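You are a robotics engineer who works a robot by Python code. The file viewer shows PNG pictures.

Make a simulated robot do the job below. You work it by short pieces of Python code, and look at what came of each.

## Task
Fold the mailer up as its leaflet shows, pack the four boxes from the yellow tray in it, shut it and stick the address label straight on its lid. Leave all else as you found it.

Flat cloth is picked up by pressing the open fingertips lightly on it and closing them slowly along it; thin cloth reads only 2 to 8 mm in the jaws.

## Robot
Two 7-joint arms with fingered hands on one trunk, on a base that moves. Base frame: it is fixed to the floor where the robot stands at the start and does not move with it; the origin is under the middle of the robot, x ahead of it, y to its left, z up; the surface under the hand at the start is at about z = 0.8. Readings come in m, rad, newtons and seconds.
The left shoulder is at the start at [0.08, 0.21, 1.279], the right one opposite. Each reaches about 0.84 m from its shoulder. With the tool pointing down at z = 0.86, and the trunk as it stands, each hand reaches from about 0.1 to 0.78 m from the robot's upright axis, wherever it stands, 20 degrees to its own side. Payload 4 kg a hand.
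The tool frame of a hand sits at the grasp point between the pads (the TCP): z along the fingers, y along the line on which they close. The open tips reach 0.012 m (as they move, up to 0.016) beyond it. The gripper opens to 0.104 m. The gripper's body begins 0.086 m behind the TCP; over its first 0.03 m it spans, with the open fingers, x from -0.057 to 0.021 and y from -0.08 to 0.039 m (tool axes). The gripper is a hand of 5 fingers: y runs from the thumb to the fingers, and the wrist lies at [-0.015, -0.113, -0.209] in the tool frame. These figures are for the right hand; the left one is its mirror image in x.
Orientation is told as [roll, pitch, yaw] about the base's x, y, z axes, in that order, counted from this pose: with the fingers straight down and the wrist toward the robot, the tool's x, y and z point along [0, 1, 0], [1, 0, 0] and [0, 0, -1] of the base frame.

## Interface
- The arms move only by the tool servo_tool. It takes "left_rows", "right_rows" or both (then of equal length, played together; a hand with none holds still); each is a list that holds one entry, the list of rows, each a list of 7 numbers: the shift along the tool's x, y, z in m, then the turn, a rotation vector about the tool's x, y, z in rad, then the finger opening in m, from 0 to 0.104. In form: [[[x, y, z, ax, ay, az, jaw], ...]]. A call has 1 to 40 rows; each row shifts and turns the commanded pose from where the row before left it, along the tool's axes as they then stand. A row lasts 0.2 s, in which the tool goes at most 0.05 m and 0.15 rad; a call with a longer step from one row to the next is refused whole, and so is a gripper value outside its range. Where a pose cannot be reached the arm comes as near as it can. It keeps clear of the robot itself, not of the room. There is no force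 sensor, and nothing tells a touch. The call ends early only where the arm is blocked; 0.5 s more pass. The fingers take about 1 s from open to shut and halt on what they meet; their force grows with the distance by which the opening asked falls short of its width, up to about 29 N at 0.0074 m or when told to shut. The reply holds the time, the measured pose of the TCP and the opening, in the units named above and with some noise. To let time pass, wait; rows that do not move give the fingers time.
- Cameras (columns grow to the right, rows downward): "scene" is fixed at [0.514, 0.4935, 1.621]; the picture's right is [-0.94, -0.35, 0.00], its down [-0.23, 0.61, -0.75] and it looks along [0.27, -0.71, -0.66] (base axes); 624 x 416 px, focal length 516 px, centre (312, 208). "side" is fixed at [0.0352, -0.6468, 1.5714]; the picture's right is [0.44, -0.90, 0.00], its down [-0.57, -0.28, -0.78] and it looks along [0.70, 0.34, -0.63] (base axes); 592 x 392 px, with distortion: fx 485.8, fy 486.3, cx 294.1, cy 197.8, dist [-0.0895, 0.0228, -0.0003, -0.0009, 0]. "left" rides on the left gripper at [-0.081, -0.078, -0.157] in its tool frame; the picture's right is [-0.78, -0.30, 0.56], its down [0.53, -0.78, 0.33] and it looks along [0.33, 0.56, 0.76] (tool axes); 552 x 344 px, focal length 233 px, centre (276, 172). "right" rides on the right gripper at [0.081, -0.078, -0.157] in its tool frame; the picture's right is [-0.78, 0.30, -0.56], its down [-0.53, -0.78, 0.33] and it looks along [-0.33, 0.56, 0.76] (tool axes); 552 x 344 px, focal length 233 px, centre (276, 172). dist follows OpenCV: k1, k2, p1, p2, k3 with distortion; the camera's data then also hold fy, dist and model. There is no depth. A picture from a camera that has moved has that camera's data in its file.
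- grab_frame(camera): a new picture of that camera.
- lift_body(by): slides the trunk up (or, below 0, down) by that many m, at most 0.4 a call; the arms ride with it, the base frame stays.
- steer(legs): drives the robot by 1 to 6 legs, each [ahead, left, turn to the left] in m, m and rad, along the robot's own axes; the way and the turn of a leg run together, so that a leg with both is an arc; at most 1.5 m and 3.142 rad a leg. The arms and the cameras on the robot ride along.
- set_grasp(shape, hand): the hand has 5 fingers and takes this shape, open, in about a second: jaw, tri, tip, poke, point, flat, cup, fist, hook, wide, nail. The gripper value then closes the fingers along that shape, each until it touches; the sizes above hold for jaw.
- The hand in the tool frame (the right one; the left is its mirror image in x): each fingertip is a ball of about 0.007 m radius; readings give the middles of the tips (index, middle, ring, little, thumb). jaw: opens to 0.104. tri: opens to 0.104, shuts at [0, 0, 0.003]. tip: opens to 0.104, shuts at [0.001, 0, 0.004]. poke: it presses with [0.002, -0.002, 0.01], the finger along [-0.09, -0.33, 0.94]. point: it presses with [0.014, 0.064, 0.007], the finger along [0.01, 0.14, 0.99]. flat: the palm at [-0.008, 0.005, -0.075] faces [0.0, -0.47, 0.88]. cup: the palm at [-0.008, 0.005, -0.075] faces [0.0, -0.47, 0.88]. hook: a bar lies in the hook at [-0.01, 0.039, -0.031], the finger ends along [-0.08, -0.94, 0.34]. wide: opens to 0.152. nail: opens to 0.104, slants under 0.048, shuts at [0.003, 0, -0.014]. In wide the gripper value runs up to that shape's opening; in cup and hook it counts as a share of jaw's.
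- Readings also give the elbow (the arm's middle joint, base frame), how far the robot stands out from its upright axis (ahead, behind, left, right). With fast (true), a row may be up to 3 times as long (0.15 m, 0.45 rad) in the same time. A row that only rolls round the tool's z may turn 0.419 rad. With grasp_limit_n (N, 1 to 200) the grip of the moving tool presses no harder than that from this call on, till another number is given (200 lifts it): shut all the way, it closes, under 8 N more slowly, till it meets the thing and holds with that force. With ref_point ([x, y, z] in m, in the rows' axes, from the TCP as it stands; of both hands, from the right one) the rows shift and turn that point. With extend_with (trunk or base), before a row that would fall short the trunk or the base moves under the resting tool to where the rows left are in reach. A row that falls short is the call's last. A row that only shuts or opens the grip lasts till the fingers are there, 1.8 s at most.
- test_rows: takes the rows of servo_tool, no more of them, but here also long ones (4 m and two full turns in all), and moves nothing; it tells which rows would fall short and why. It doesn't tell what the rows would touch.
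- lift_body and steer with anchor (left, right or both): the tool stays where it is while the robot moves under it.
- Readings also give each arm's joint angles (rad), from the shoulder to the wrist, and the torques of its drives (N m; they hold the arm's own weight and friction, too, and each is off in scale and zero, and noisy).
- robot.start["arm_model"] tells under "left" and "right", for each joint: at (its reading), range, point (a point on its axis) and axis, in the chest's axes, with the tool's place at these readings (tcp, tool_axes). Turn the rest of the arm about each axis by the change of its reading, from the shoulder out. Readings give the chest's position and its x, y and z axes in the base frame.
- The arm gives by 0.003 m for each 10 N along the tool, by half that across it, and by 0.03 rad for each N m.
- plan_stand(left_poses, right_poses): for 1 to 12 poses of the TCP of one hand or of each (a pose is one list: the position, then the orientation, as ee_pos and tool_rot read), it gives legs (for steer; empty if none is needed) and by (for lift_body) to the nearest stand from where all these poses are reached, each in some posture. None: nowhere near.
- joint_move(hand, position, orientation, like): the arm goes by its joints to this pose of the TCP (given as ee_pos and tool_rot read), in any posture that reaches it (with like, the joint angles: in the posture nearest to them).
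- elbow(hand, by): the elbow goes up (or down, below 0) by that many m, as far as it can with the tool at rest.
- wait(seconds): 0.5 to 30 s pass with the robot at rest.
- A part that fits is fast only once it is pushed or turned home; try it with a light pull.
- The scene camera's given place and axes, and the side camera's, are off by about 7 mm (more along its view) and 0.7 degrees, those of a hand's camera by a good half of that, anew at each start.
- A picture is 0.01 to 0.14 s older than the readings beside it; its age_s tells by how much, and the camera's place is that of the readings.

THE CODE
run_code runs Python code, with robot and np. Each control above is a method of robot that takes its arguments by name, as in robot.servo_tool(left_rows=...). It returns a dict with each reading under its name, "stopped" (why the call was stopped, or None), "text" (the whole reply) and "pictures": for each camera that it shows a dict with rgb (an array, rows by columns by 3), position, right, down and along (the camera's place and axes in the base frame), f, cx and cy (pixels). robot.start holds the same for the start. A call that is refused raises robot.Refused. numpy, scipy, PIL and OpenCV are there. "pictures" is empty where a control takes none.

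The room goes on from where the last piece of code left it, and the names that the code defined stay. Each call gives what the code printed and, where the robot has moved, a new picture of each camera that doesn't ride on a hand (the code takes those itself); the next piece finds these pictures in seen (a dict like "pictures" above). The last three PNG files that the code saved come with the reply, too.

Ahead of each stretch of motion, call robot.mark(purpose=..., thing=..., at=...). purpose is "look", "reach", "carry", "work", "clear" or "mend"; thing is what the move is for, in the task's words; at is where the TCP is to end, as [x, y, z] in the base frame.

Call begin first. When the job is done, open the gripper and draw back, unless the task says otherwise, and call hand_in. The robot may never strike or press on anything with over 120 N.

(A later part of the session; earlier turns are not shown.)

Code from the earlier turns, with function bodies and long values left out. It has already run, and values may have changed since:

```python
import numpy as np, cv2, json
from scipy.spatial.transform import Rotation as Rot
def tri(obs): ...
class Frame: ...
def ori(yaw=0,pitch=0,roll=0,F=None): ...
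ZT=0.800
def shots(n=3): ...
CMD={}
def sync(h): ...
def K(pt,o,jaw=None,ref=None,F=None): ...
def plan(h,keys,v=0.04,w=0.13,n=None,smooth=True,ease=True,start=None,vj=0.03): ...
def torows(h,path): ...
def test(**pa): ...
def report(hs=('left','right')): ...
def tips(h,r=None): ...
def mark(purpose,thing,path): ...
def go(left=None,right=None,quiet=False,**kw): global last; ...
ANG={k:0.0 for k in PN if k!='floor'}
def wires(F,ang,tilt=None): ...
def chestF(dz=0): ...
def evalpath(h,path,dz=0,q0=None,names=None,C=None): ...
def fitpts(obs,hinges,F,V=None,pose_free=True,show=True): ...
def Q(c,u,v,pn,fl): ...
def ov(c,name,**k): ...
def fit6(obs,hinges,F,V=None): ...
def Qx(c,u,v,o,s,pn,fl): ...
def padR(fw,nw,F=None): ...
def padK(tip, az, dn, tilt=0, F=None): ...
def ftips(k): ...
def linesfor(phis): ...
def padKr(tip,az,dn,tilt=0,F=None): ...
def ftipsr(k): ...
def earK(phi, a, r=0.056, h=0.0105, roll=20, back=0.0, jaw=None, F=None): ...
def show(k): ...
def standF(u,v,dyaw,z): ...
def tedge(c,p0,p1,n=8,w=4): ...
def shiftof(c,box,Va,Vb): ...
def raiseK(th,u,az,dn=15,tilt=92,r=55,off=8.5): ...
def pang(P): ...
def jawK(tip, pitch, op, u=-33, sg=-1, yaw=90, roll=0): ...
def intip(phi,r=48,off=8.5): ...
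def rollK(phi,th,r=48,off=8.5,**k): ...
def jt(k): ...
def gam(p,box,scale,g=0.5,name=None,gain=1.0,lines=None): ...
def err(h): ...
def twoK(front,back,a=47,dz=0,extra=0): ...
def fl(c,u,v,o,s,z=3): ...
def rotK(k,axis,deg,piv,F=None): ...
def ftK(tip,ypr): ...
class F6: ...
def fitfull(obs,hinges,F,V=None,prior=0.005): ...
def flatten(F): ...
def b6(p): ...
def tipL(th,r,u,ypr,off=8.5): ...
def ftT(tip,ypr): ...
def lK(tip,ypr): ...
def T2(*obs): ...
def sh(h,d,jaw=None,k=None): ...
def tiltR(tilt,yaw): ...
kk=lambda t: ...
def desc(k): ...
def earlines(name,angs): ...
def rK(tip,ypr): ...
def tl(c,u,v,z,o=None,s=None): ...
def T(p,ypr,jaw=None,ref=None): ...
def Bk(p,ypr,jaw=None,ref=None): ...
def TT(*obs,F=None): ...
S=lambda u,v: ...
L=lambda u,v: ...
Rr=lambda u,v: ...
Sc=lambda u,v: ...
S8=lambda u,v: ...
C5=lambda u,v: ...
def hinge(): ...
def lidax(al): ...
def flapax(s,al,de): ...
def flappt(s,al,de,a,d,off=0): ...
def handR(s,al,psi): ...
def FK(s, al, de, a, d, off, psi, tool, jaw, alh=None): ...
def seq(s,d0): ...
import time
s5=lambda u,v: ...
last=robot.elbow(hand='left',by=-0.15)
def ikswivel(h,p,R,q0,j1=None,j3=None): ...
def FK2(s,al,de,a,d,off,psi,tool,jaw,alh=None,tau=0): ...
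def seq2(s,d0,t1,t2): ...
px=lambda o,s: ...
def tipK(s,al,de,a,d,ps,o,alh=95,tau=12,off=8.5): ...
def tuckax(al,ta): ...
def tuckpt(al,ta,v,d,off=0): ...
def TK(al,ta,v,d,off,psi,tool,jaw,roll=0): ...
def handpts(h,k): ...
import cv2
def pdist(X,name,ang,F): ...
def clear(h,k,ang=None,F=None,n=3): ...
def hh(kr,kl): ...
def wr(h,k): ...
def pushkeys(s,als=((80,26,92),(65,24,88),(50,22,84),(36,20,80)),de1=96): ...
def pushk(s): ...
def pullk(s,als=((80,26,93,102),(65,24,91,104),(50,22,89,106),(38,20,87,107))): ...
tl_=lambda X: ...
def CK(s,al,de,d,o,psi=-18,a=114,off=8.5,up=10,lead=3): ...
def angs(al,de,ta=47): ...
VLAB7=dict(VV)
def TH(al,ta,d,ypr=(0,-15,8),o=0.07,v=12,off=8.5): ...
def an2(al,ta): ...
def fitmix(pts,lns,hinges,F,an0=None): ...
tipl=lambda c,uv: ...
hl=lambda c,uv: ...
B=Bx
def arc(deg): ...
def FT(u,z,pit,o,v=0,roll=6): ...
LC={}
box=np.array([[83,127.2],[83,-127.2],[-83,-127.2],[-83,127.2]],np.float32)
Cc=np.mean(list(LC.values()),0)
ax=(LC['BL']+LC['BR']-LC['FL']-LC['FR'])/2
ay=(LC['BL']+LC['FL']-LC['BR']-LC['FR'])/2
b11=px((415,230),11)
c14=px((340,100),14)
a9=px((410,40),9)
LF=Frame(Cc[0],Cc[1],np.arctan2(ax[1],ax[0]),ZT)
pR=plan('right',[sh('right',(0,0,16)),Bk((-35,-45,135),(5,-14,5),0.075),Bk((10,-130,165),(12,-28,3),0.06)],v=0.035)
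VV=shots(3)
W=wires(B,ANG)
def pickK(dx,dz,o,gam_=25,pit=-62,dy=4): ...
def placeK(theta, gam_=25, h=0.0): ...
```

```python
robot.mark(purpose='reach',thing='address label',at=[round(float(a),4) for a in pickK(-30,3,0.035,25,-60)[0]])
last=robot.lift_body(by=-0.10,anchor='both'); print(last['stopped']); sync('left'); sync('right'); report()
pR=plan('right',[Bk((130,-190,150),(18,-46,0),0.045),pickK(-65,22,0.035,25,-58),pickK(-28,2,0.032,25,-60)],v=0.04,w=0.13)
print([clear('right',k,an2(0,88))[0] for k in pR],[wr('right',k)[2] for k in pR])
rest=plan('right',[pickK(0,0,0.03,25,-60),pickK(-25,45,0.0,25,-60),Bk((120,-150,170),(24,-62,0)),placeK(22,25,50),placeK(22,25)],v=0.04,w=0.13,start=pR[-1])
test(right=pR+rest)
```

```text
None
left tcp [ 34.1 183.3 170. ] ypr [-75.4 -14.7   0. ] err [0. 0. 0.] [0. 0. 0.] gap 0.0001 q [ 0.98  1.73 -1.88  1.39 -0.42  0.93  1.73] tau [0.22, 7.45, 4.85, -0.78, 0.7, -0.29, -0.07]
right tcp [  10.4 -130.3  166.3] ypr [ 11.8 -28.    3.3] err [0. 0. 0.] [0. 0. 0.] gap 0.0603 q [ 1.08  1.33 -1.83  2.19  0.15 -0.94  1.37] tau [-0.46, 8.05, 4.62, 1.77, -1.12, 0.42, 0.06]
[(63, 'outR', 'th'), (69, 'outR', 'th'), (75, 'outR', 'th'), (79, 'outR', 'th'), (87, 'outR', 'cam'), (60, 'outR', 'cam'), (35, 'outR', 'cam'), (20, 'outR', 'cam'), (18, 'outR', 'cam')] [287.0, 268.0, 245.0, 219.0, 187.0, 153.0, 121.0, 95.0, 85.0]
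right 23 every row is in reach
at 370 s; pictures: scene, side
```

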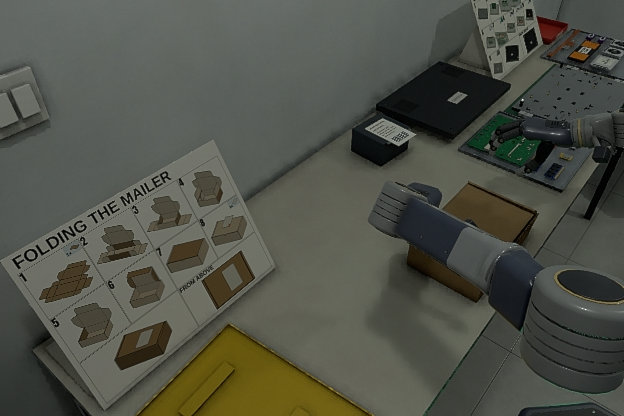

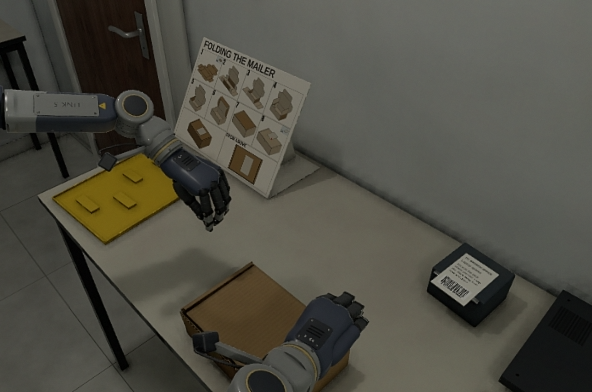

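```python
GA=28; DY=2
pR=plan('right',[Bk((140,-195,150),(20,-46,0),0.045),pickK(-55,25,0.035,GA,-57,DY),pickK(-26,2,0.032,GA,-60,DY)],v=0.04,w=0.13)
print([clear('right',k,an2(0,88))[0] for k in pR])
rest=plan('right',[pickK(0,0,0.03,GA,-60,DY),pickK(-25,45,0.0,GA,-60,DY),Bk((120,-150,170),(26,-62,0)),placeK(22,GA,50),placeK(22,GA)],v=0.04,w=0.13,start=pR[-1])
t_=robot.test_rows(right_rows=[torows('right',pR+rest)])['text']; print(t_[:150])
if t_.startswith('every row'):
    mark('reach','address label',pR); go(right=pR)
    time.sleep(0.6); VV=shots(3)
    LW=[np.array([LC[n] for n in ('BL','BR','FR','FL','BL')])]
    gam(VV['right'],(150,80,420,330),5,0.7,'a.png',1.3,lines=LW)
    gam(VV['side'],(360,220,540,392),7,0.7,'b.png',1.3,lines=LW)
    gam(VV['scene'],(340,90,560,240),6,0.6,'c.png',1.5,lines=LW)
    print((LF.l(tips('right'))*1000).round(1))
```

```text
[(63, 'outR', 'th'), (70, 'outR', 'th'), (78, 'outR', 'th'), (84, 'outR', 'th'), (96, 'outR', 'th'), (76, 'outR', 'cam'), (52, 'outR', 'cam'), (33, 'outR', 'cam'), (30, 'outR', 'cam')]
every row is in reach
right fingertips at the last pose, as now bent (base frame): [[0.437, -0.374, 0.95], [0.439, -0.391, 0.947], [0.437, -0.408, 0.9
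t 372.3 chest z 1.1774
left tcp [ 33.7 181.8 169.5] ypr [-75.4 -14.7   0. ] err [-0.4 -1.5 -0.5] [0. 0. 0.] gap 0.0001 q [ 0.98  1.72 -1.88  1.39 -0.42  0.93  1.73] tau [-0.09, 7.07, 5.06, -0.84, 0.79, -0.2, -0.09]
right tcp [ 267.1 -183.8   79. ] ypr [ 23.8 -59.8  -0.4] err [0.8 0.2 0.2] [-0.3  0.1  0.2] gap 0.0326 q [ 0.46  0.73 -0.75  0.71 -0.34  0.53  0.8 ] tau [-0.68, 13.94, 2.48, 6.23, 0.46, 0.84, 0.05]
[[-63.9  13.5  96.6]
 [-55.4  -1.4  96.9]
 [-49.8 -17.   99.7]
 [-52.  -35.3 107.7]
 [-82.1  -3.8  55.9]]
at 372 s; pictures: scene, side, a.png, b.png, c.png
```

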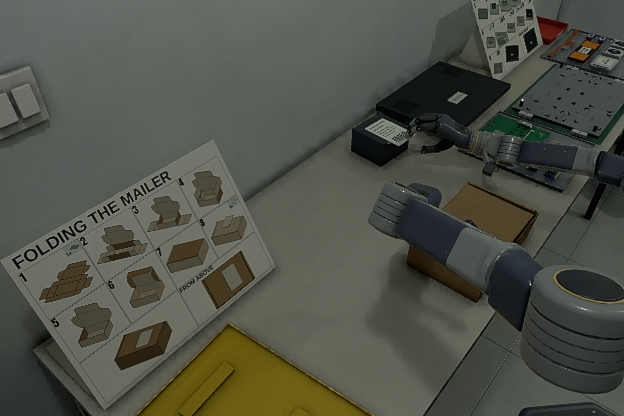

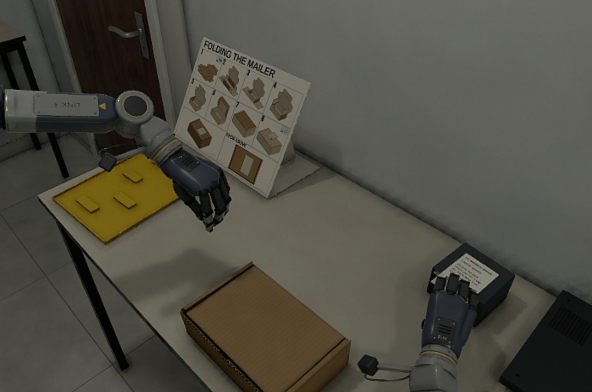

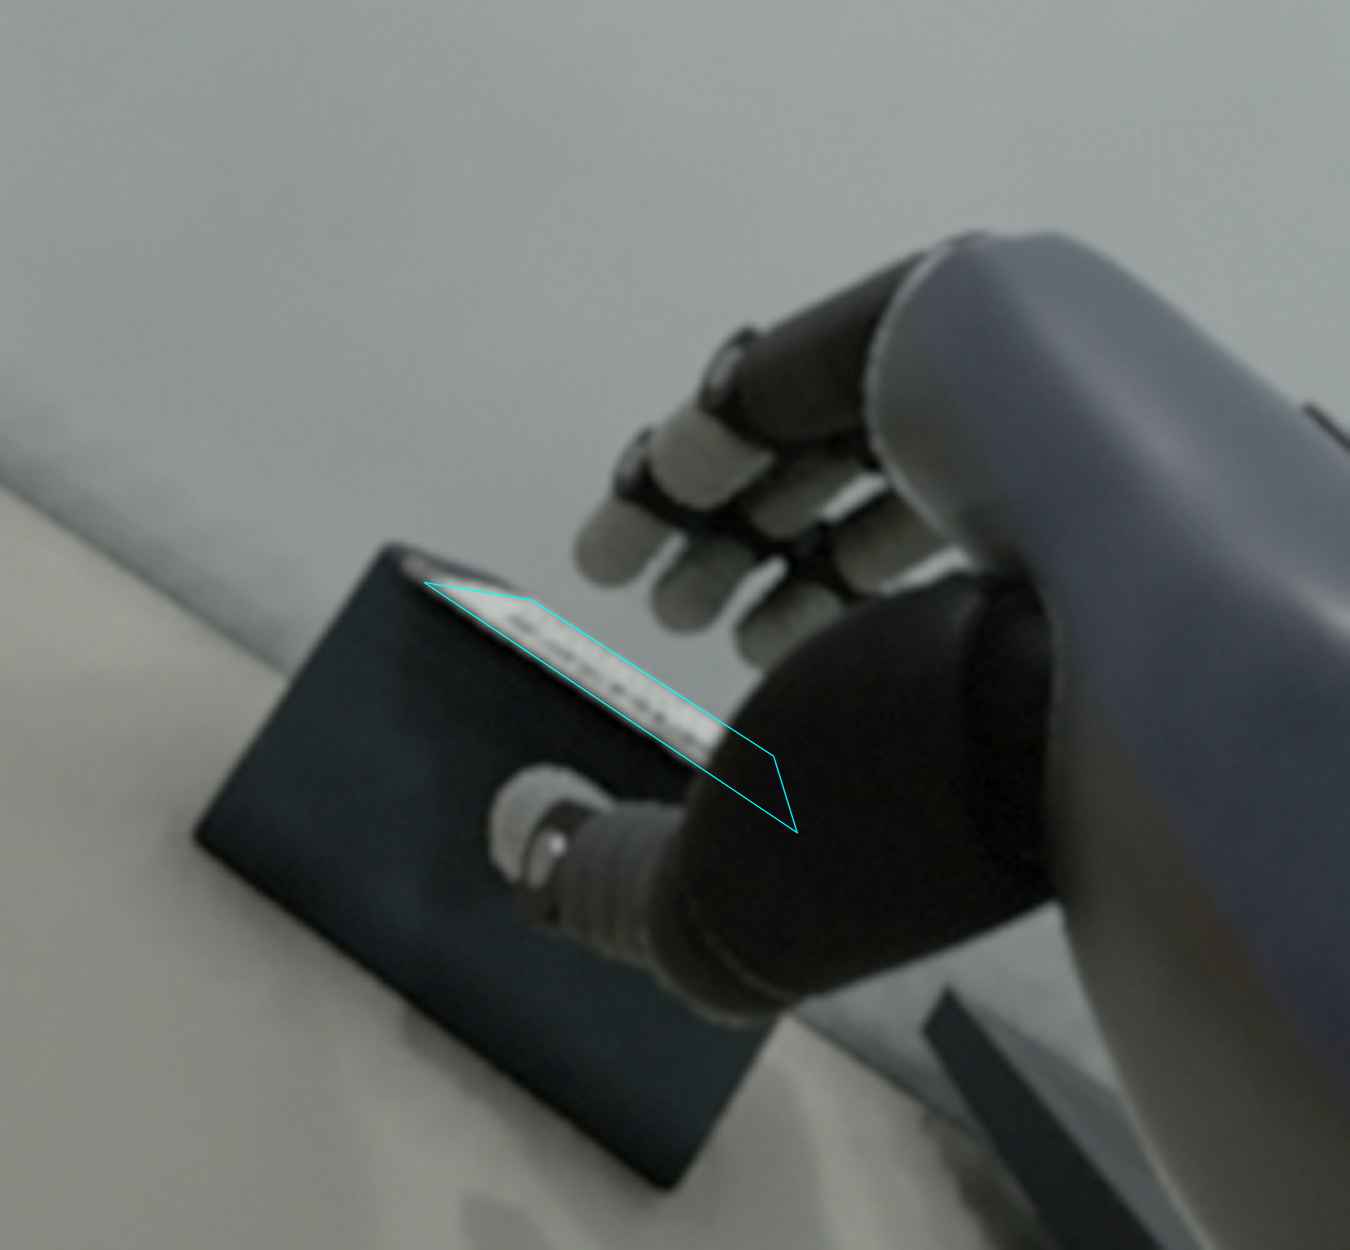

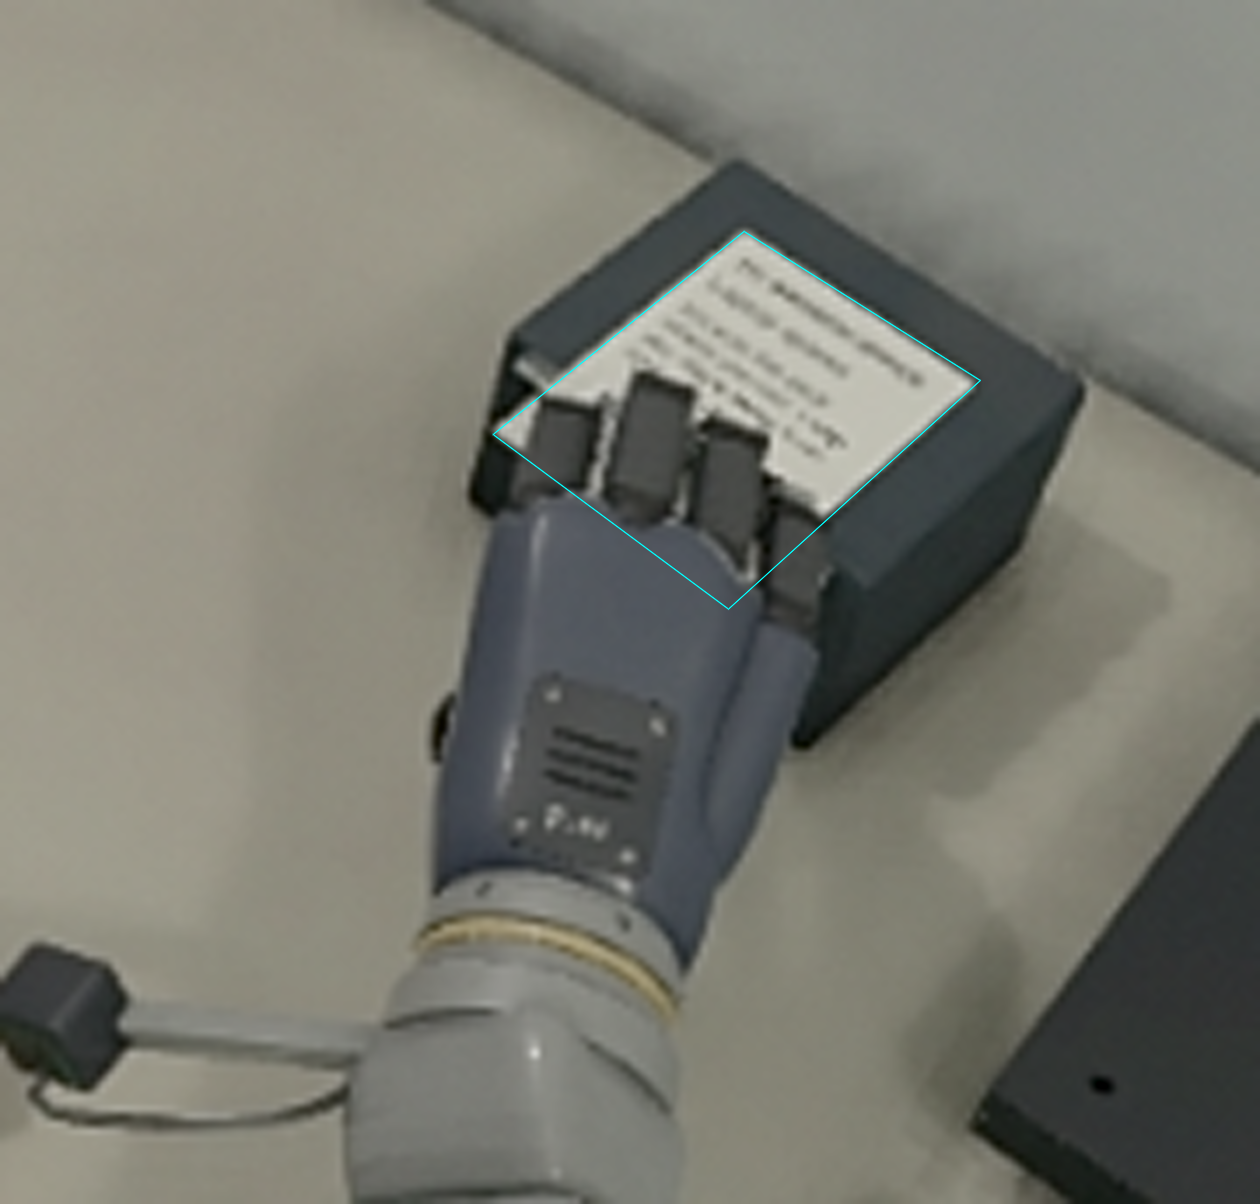

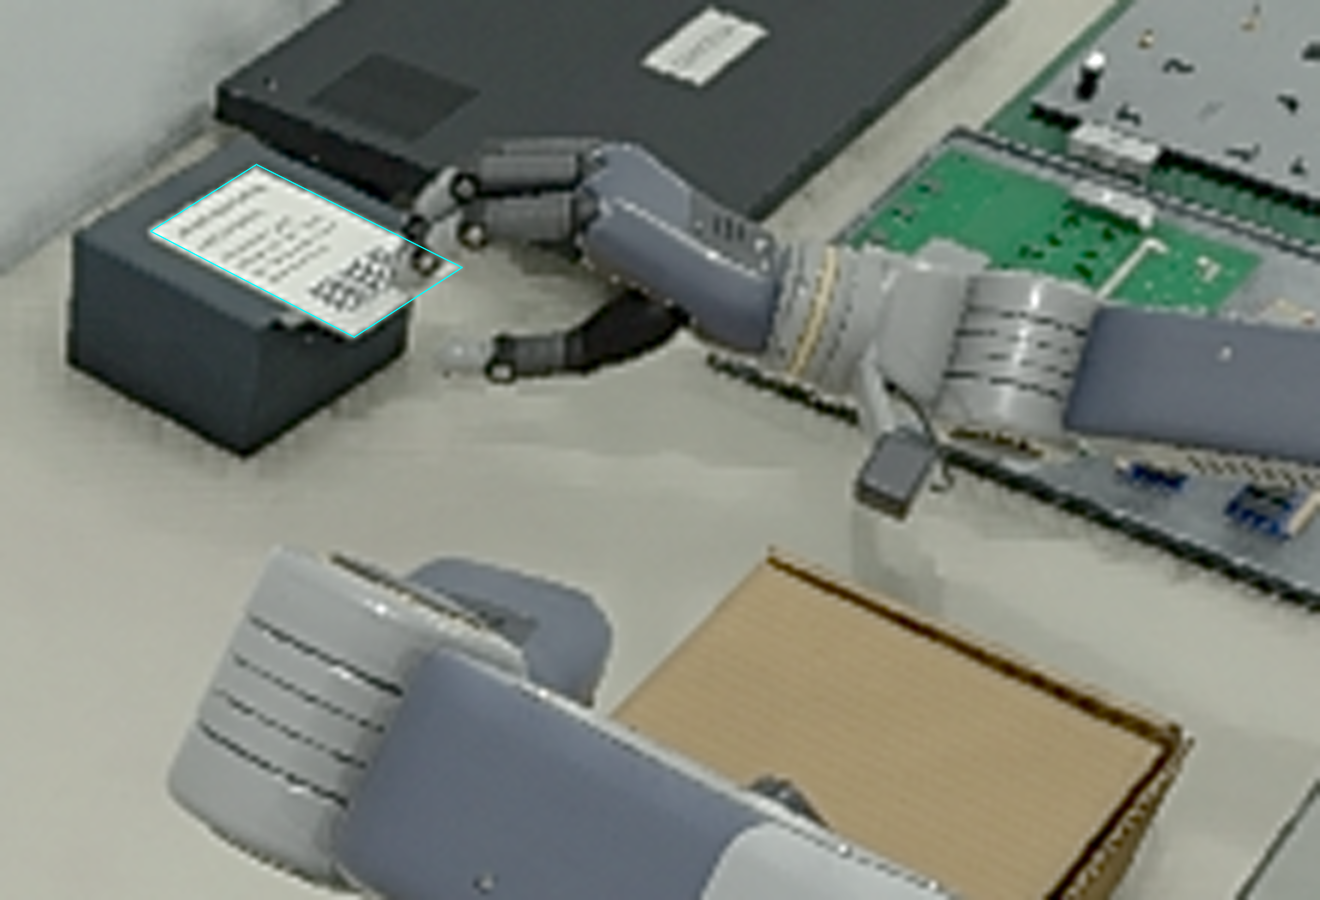

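```python
pR=plan('right',[pickK(3,-0.5,0.022,GA,-62,DY)],v=0.012,n=4)
mark('reach','address label',pR); go(right=pR,quiet=True)
go(right=[CMD['right']+(0.0,)],grasp_limit_n=10)
time.sleep(0.6); VV=shots(3)
gam(VV['right'],(150,80,420,330),5,0.7,'a.png',1.3,lines=LW)
gam(VV['side'],(390,220,530,360),8,0.7,'b.png',1.3,lines=LW)
gam(VV['scene'],(340,90,480,180),10,0.6,'c.png',1.5,lines=LW)
print((LF.l(tips('right'))*1000).round(1),last['right_fingertips'])
```

```text
t 374.9 chest z 1.1775
left tcp [ 33.8 181.8 169.3] ypr [-75.4 -14.7   0. ] err [-0.3 -1.5 -0.7] [0. 0. 0.] gap 0.0001 q [ 0.98  1.72 -1.88  1.39 -0.42  0.93  1.73] tau [0.18, 7.19, 4.86, -0.71, 0.8, -0.22, -0.05]
right tcp [ 295.7 -185.8   78.7] ypr [ 23.7 -62.3  -0.2] err [0.6 0.7 2.6] [ 0.  -0.3  0.2] gap 0.0 q [ 0.32  0.85 -0.64  0.42 -0.25  0.7   0.7 ] tau [-0.85, 12.68, 1.38, 3.78, 0.08, 0.38, -0.03]
[[-41.6   9.9  82. ]
 [-33.9  -4.9  83.1]
 [-29.5 -22.5  81.2]
 [-33.2 -41.9  87.3]
 [-46.6   0.5  70.8]] [[0.0059, 0.0063, 0.0049], [-0.0108, 0.0072, 0.0042], [-0.0284, 0.0034, 0.0011], [-0.0437, 0.003, -0.0127], [0.0, -0.0077, 0.0023]]
at 375 s; pictures: scene, side, a.png, b.png, c.png
```

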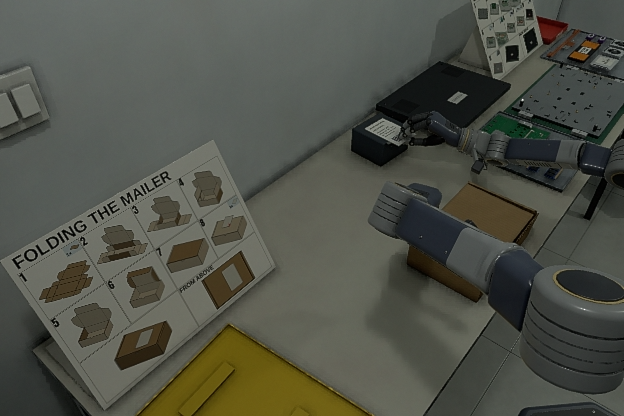

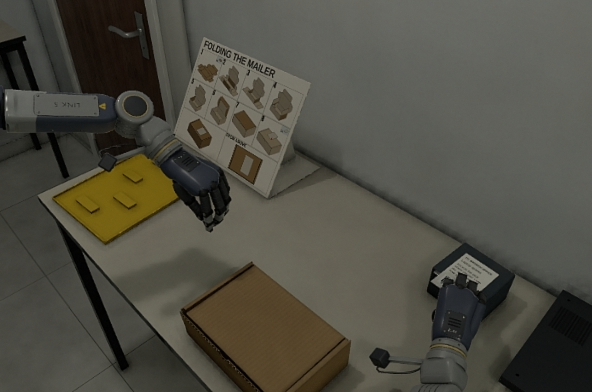

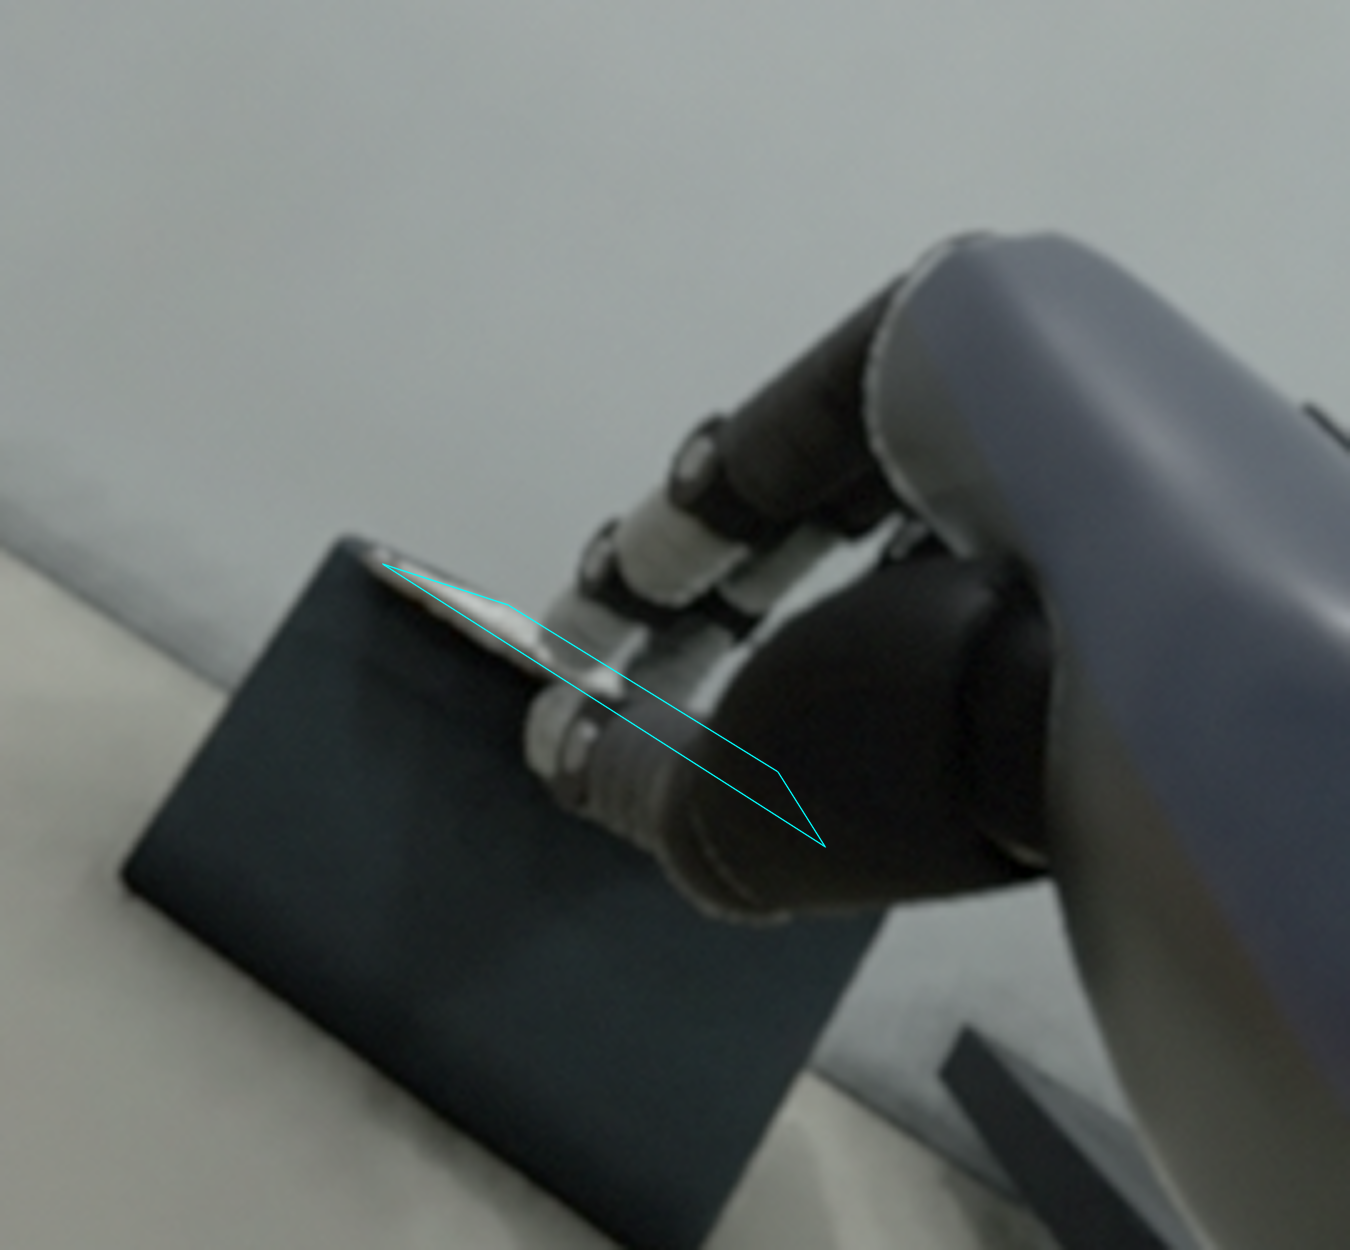

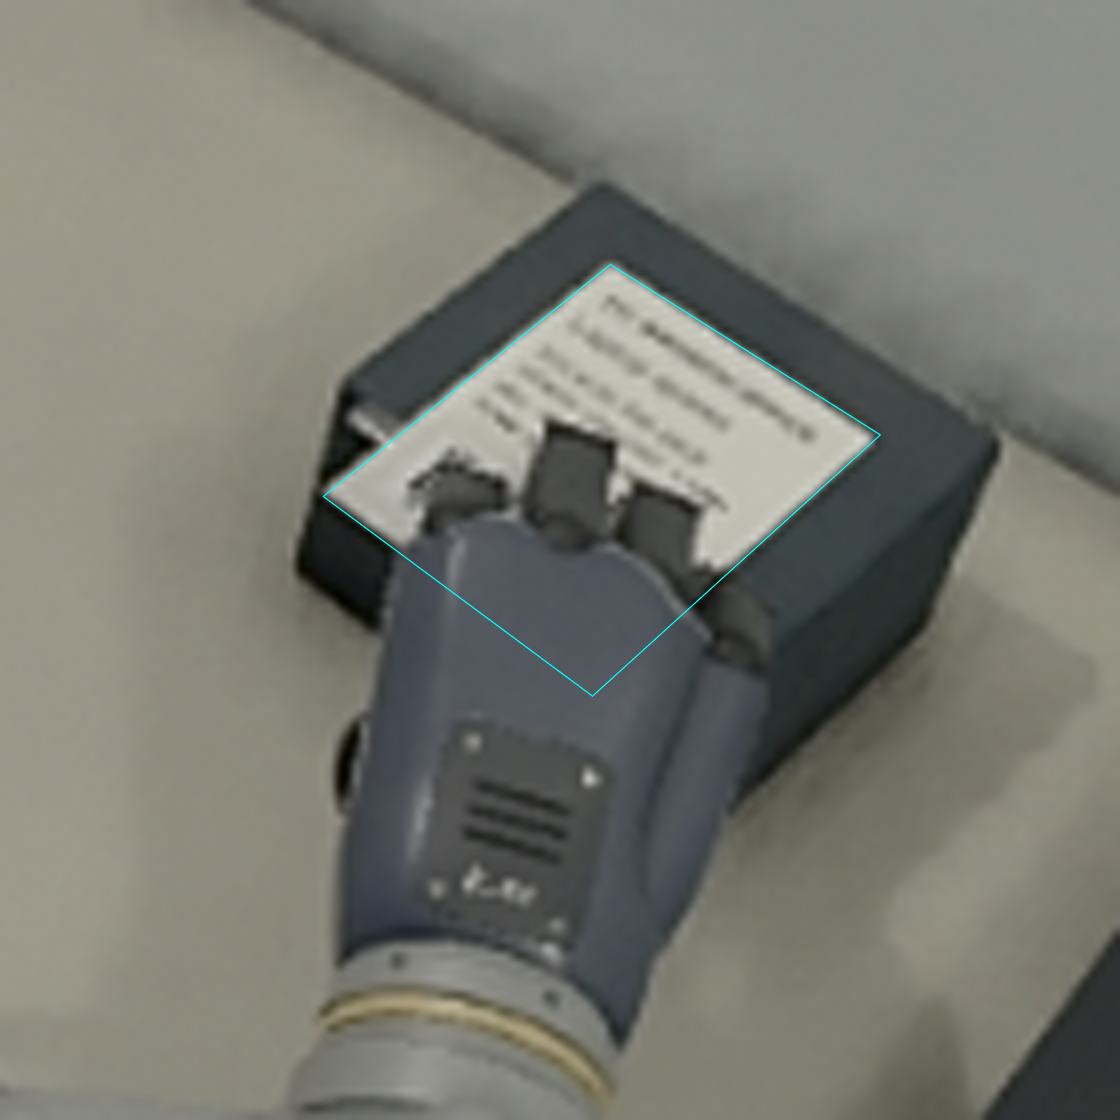

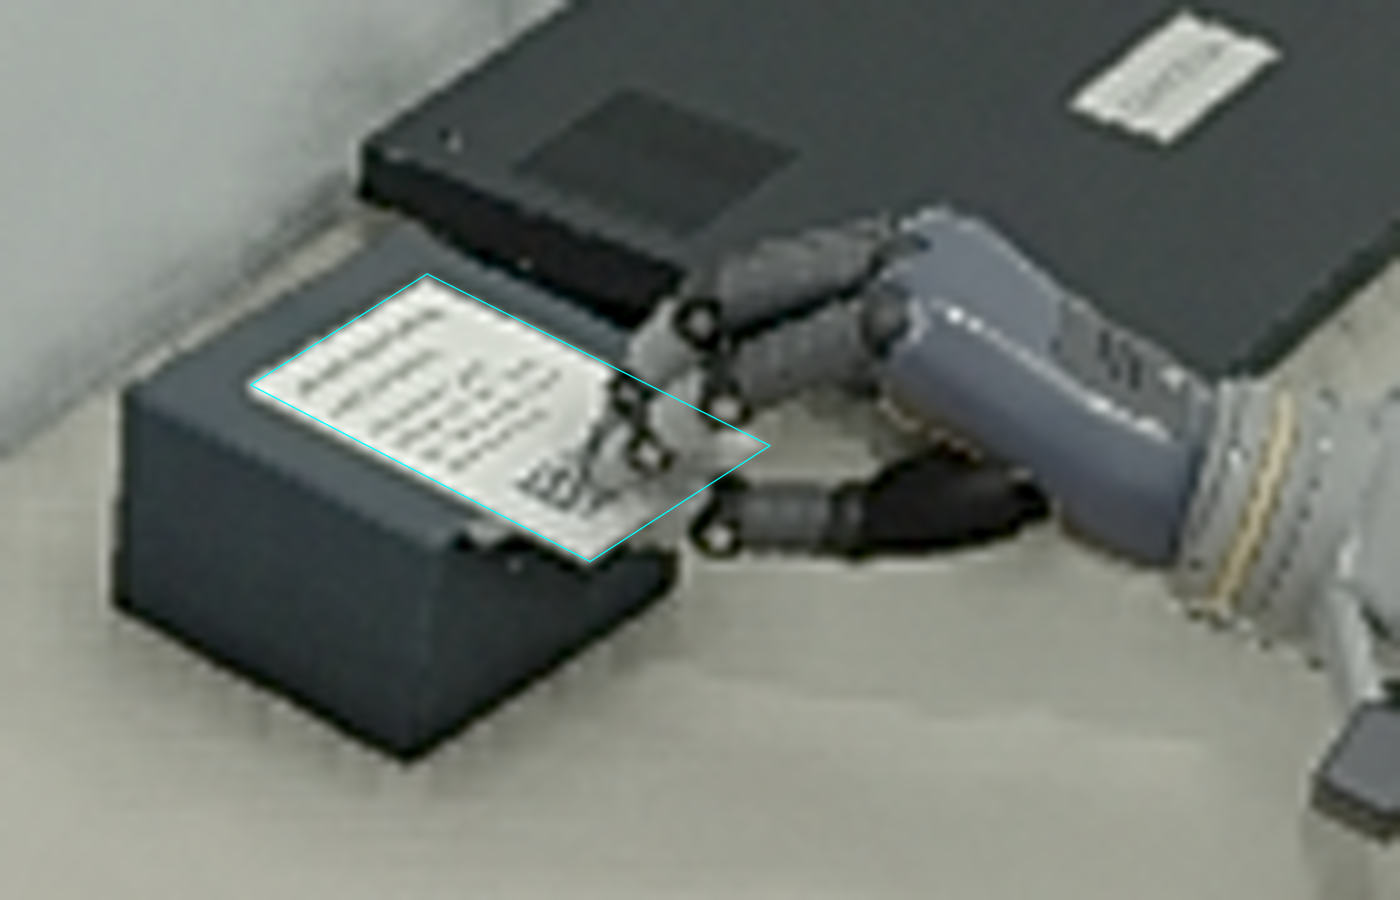

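```python
pR=plan('right',[pickK(0,14,0.0,GA,-62,DY),pickK(-8,36,0.0,GA,-63,DY)],v=0.008,n=6)
mark('work','address label',pR); go(right=pR)
time.sleep(0.6); VV=shots(3)
gam(VV['right'],(150,80,420,330),5,0.7,'a.png',1.3,lines=LW)
gam(VV['side'],(390,220,530,360),8,0.7,'b.png',1.3,lines=LW)
gam(VV['scene'],(340,90,480,180),10,0.6,'c.png',1.5,lines=LW)
print((LF.l(tips('right'))*1000).round(1),last['right_fingertips'])
```

```text
t 376.5 chest z 1.1775
left tcp [ 33.7 181.6 169.3] ypr [-75.4 -14.7   0. ] err [-0.3 -1.7 -0.7] [0. 0. 0.] gap 0.0001 q [ 0.98  1.72 -1.88  1.39 -0.42  0.93  1.73] tau [-0.07, 7.22, 4.88, -0.92, 0.8, -0.23, -0.06]
right tcp [ 284.7 -183.1  112.5] ypr [ 23.8 -62.9  -0.5] err [ 0.5  2.5 -0.1] [-0.3 -0.   0. ] gap 0.0 q [ 0.42  0.78 -0.71  0.68 -0.31  0.55  0.79] tau [-0.3, 13.94, 2.4, 6.01, 0.39, 0.87, 0.03]
[[-54.1  10.1 114.3]
 [-46.6  -4.5 115.6]
 [-43.8 -21.5 114.5]
 [-44.  -39.  119.7]
 [-57.2   2.3 105.8]] [[0.0051, 0.0041, 0.004], [-0.0113, 0.0051, 0.0032], [-0.0276, 0.0015, -0.0012], [-0.043, 0.0023, -0.011], [-0.0003, -0.0064, 0.0021]]
at 376 s; pictures: scene, side, a.png, b.png, c.png
```

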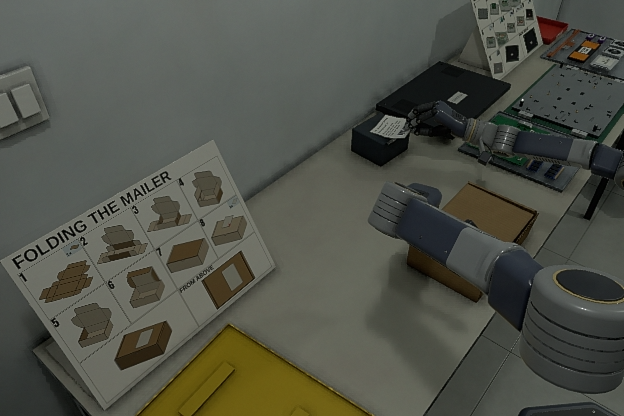

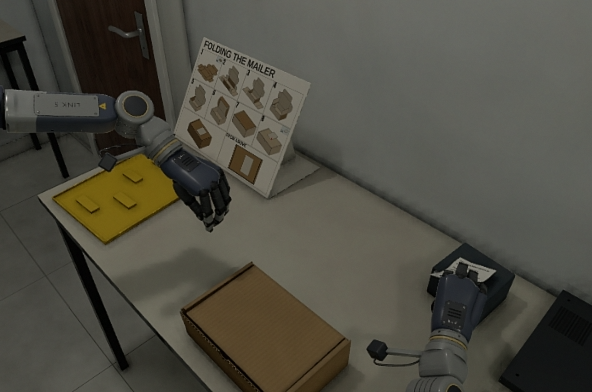

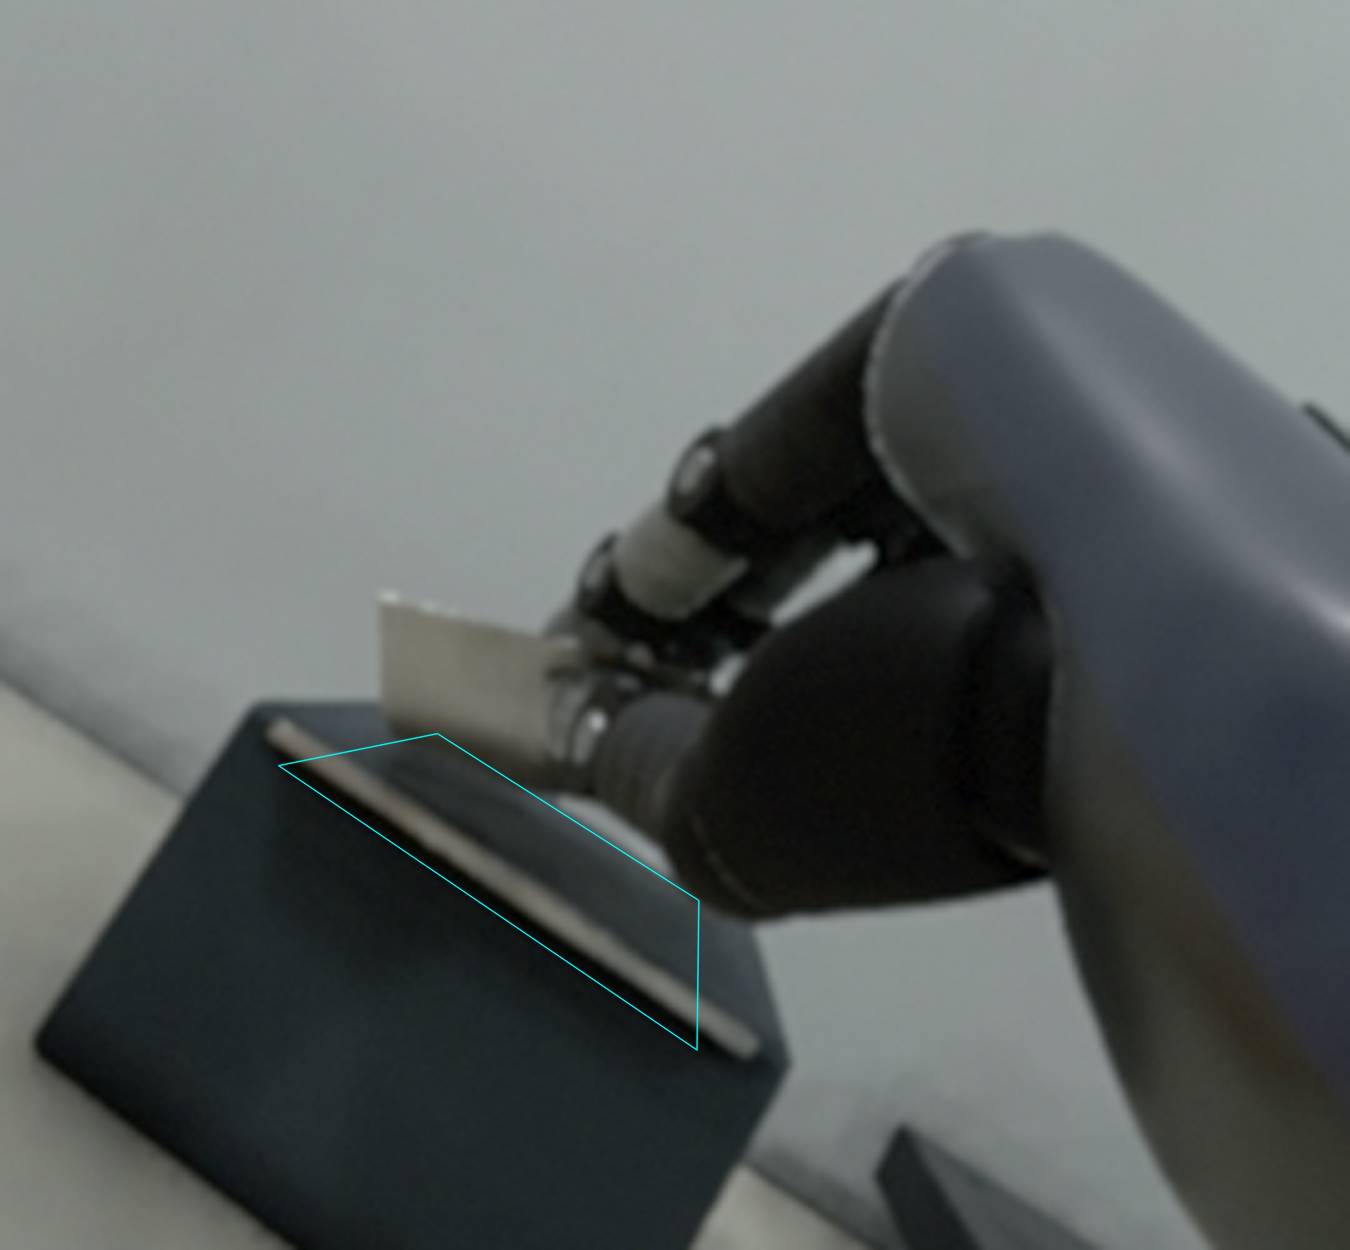

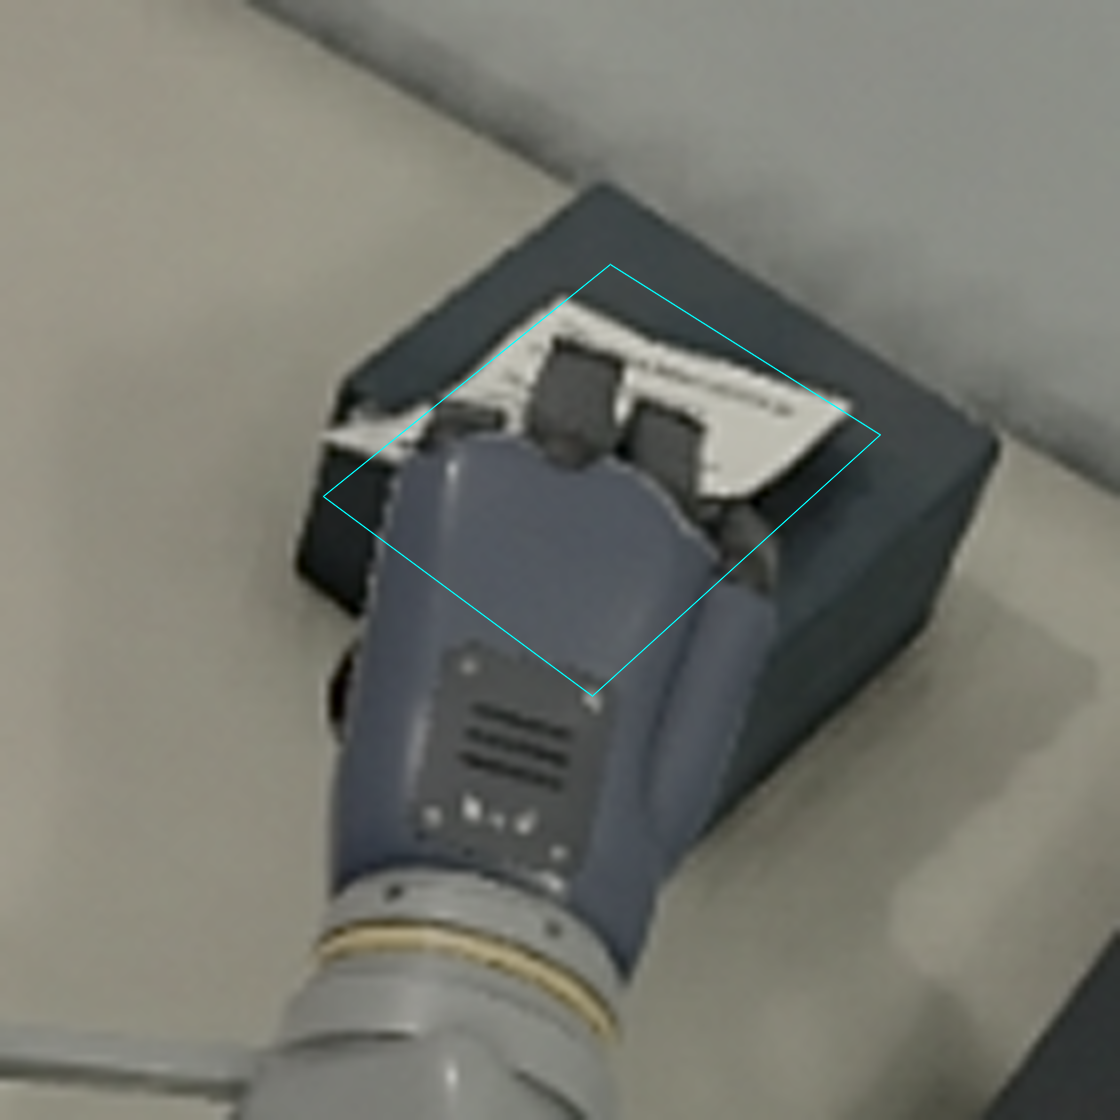

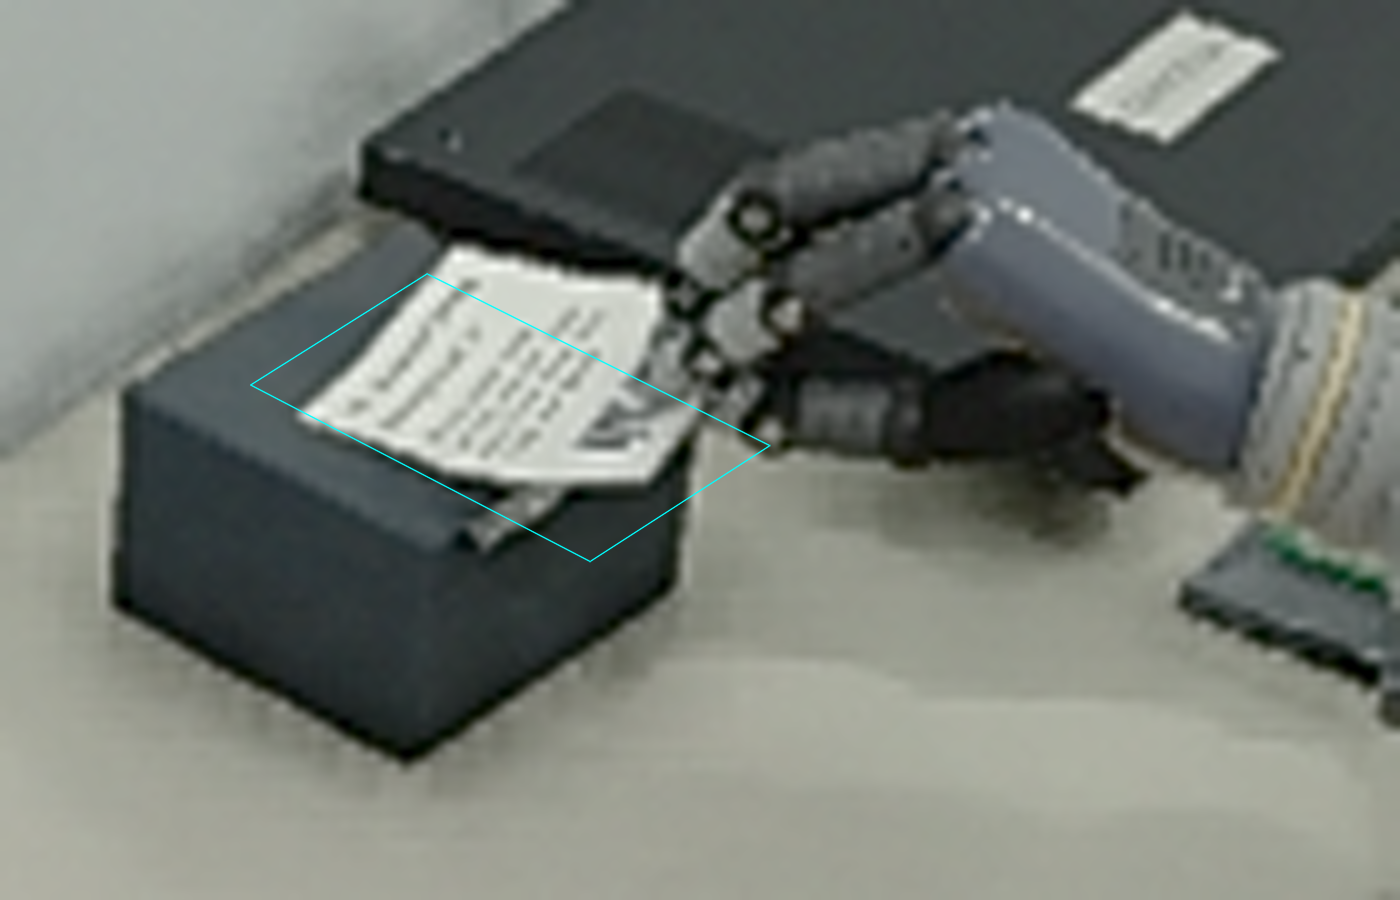

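```python
ks=[pickK(-20,75,0.0,GA,-64,DY),Bk((200,-160,190),(25,-64,0),0.0),Bk((60,-80,195),(27,-64,0),0.0),Bk((-35,-22,180),(28,-64,0),0.0)]
pR=plan('right',ks,v=0.028)
t_=robot.test_rows(right_rows=[torows('right',pR+[Bk((-42,-20,110),(28,-64,0),0.0)])])['text']; print(t_[:150], hh(pR[-1],CMD['left']+(0.0,)))
if t_.startswith('every row'):
    mark('carry','address label',pR); go(right=pR)
    time.sleep(1.0); VV=shots(3)
    gam(VV['right'],(150,80,420,330),5,0.7,'a.png',1.3)
    gam(VV['side'],(150,230,380,392),6,0.7,'b.png',1.3)
    gam(VV['left'],(250,0,480,250),5,0.7,'c.png',1.3)
    print((B.l(tips('right'))*1000).round(1),last['right_fingertips'])
```

```text
every row is in reach
right fingertips at the last pose, as now bent (base frame): [[0.426, -0.373, 0.911], [0.427, -0.389, 0.912], [0.425, -0.406, 0. (168, 'idx', 'idx')
t 380.5 chest z 1.1789
left tcp [ 34.  181.8 169.1] ypr [-75.4 -14.7   0. ] err [-0.1 -1.5 -0.9] [0. 0. 0.] gap 0.0001 q [ 0.97  1.72 -1.88  1.38 -0.42  0.93  1.73] tau [0.07, 7.78, 4.85, -0.78, 0.8, -0.2, 0.0]
right tcp [-36.3 -20.7 180.6] ypr [ 28.3 -64.2  -0.7] err [-1.3  1.3  0.6] [-0.2 -0.3 -0.3] gap 0.0 q [ 1.76  0.48 -2.45  2.07 -1.58 -0.31  1.82] tau [-0.59, 0.42, 2.23, 6.15, -0.38, -0.23, 0.01]
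[[-34.8 -13.5 181.3]
 [-26.6 -28.4 183.9]
 [-23.9 -45.4 182.6]
 [-24.2 -62.9 187.7]
 [-37.  -21.5 173.9]] [[0.0057, 0.0027, 0.0039], [-0.0113, 0.0051, 0.0032], [-0.0276, 0.0015, -0.0012], [-0.043, 0.0023, -0.011], [-0.0003, -0.0064, 0.0021]]
at 381 s; pictures: scene, side, a.png, b.png, c.png
```

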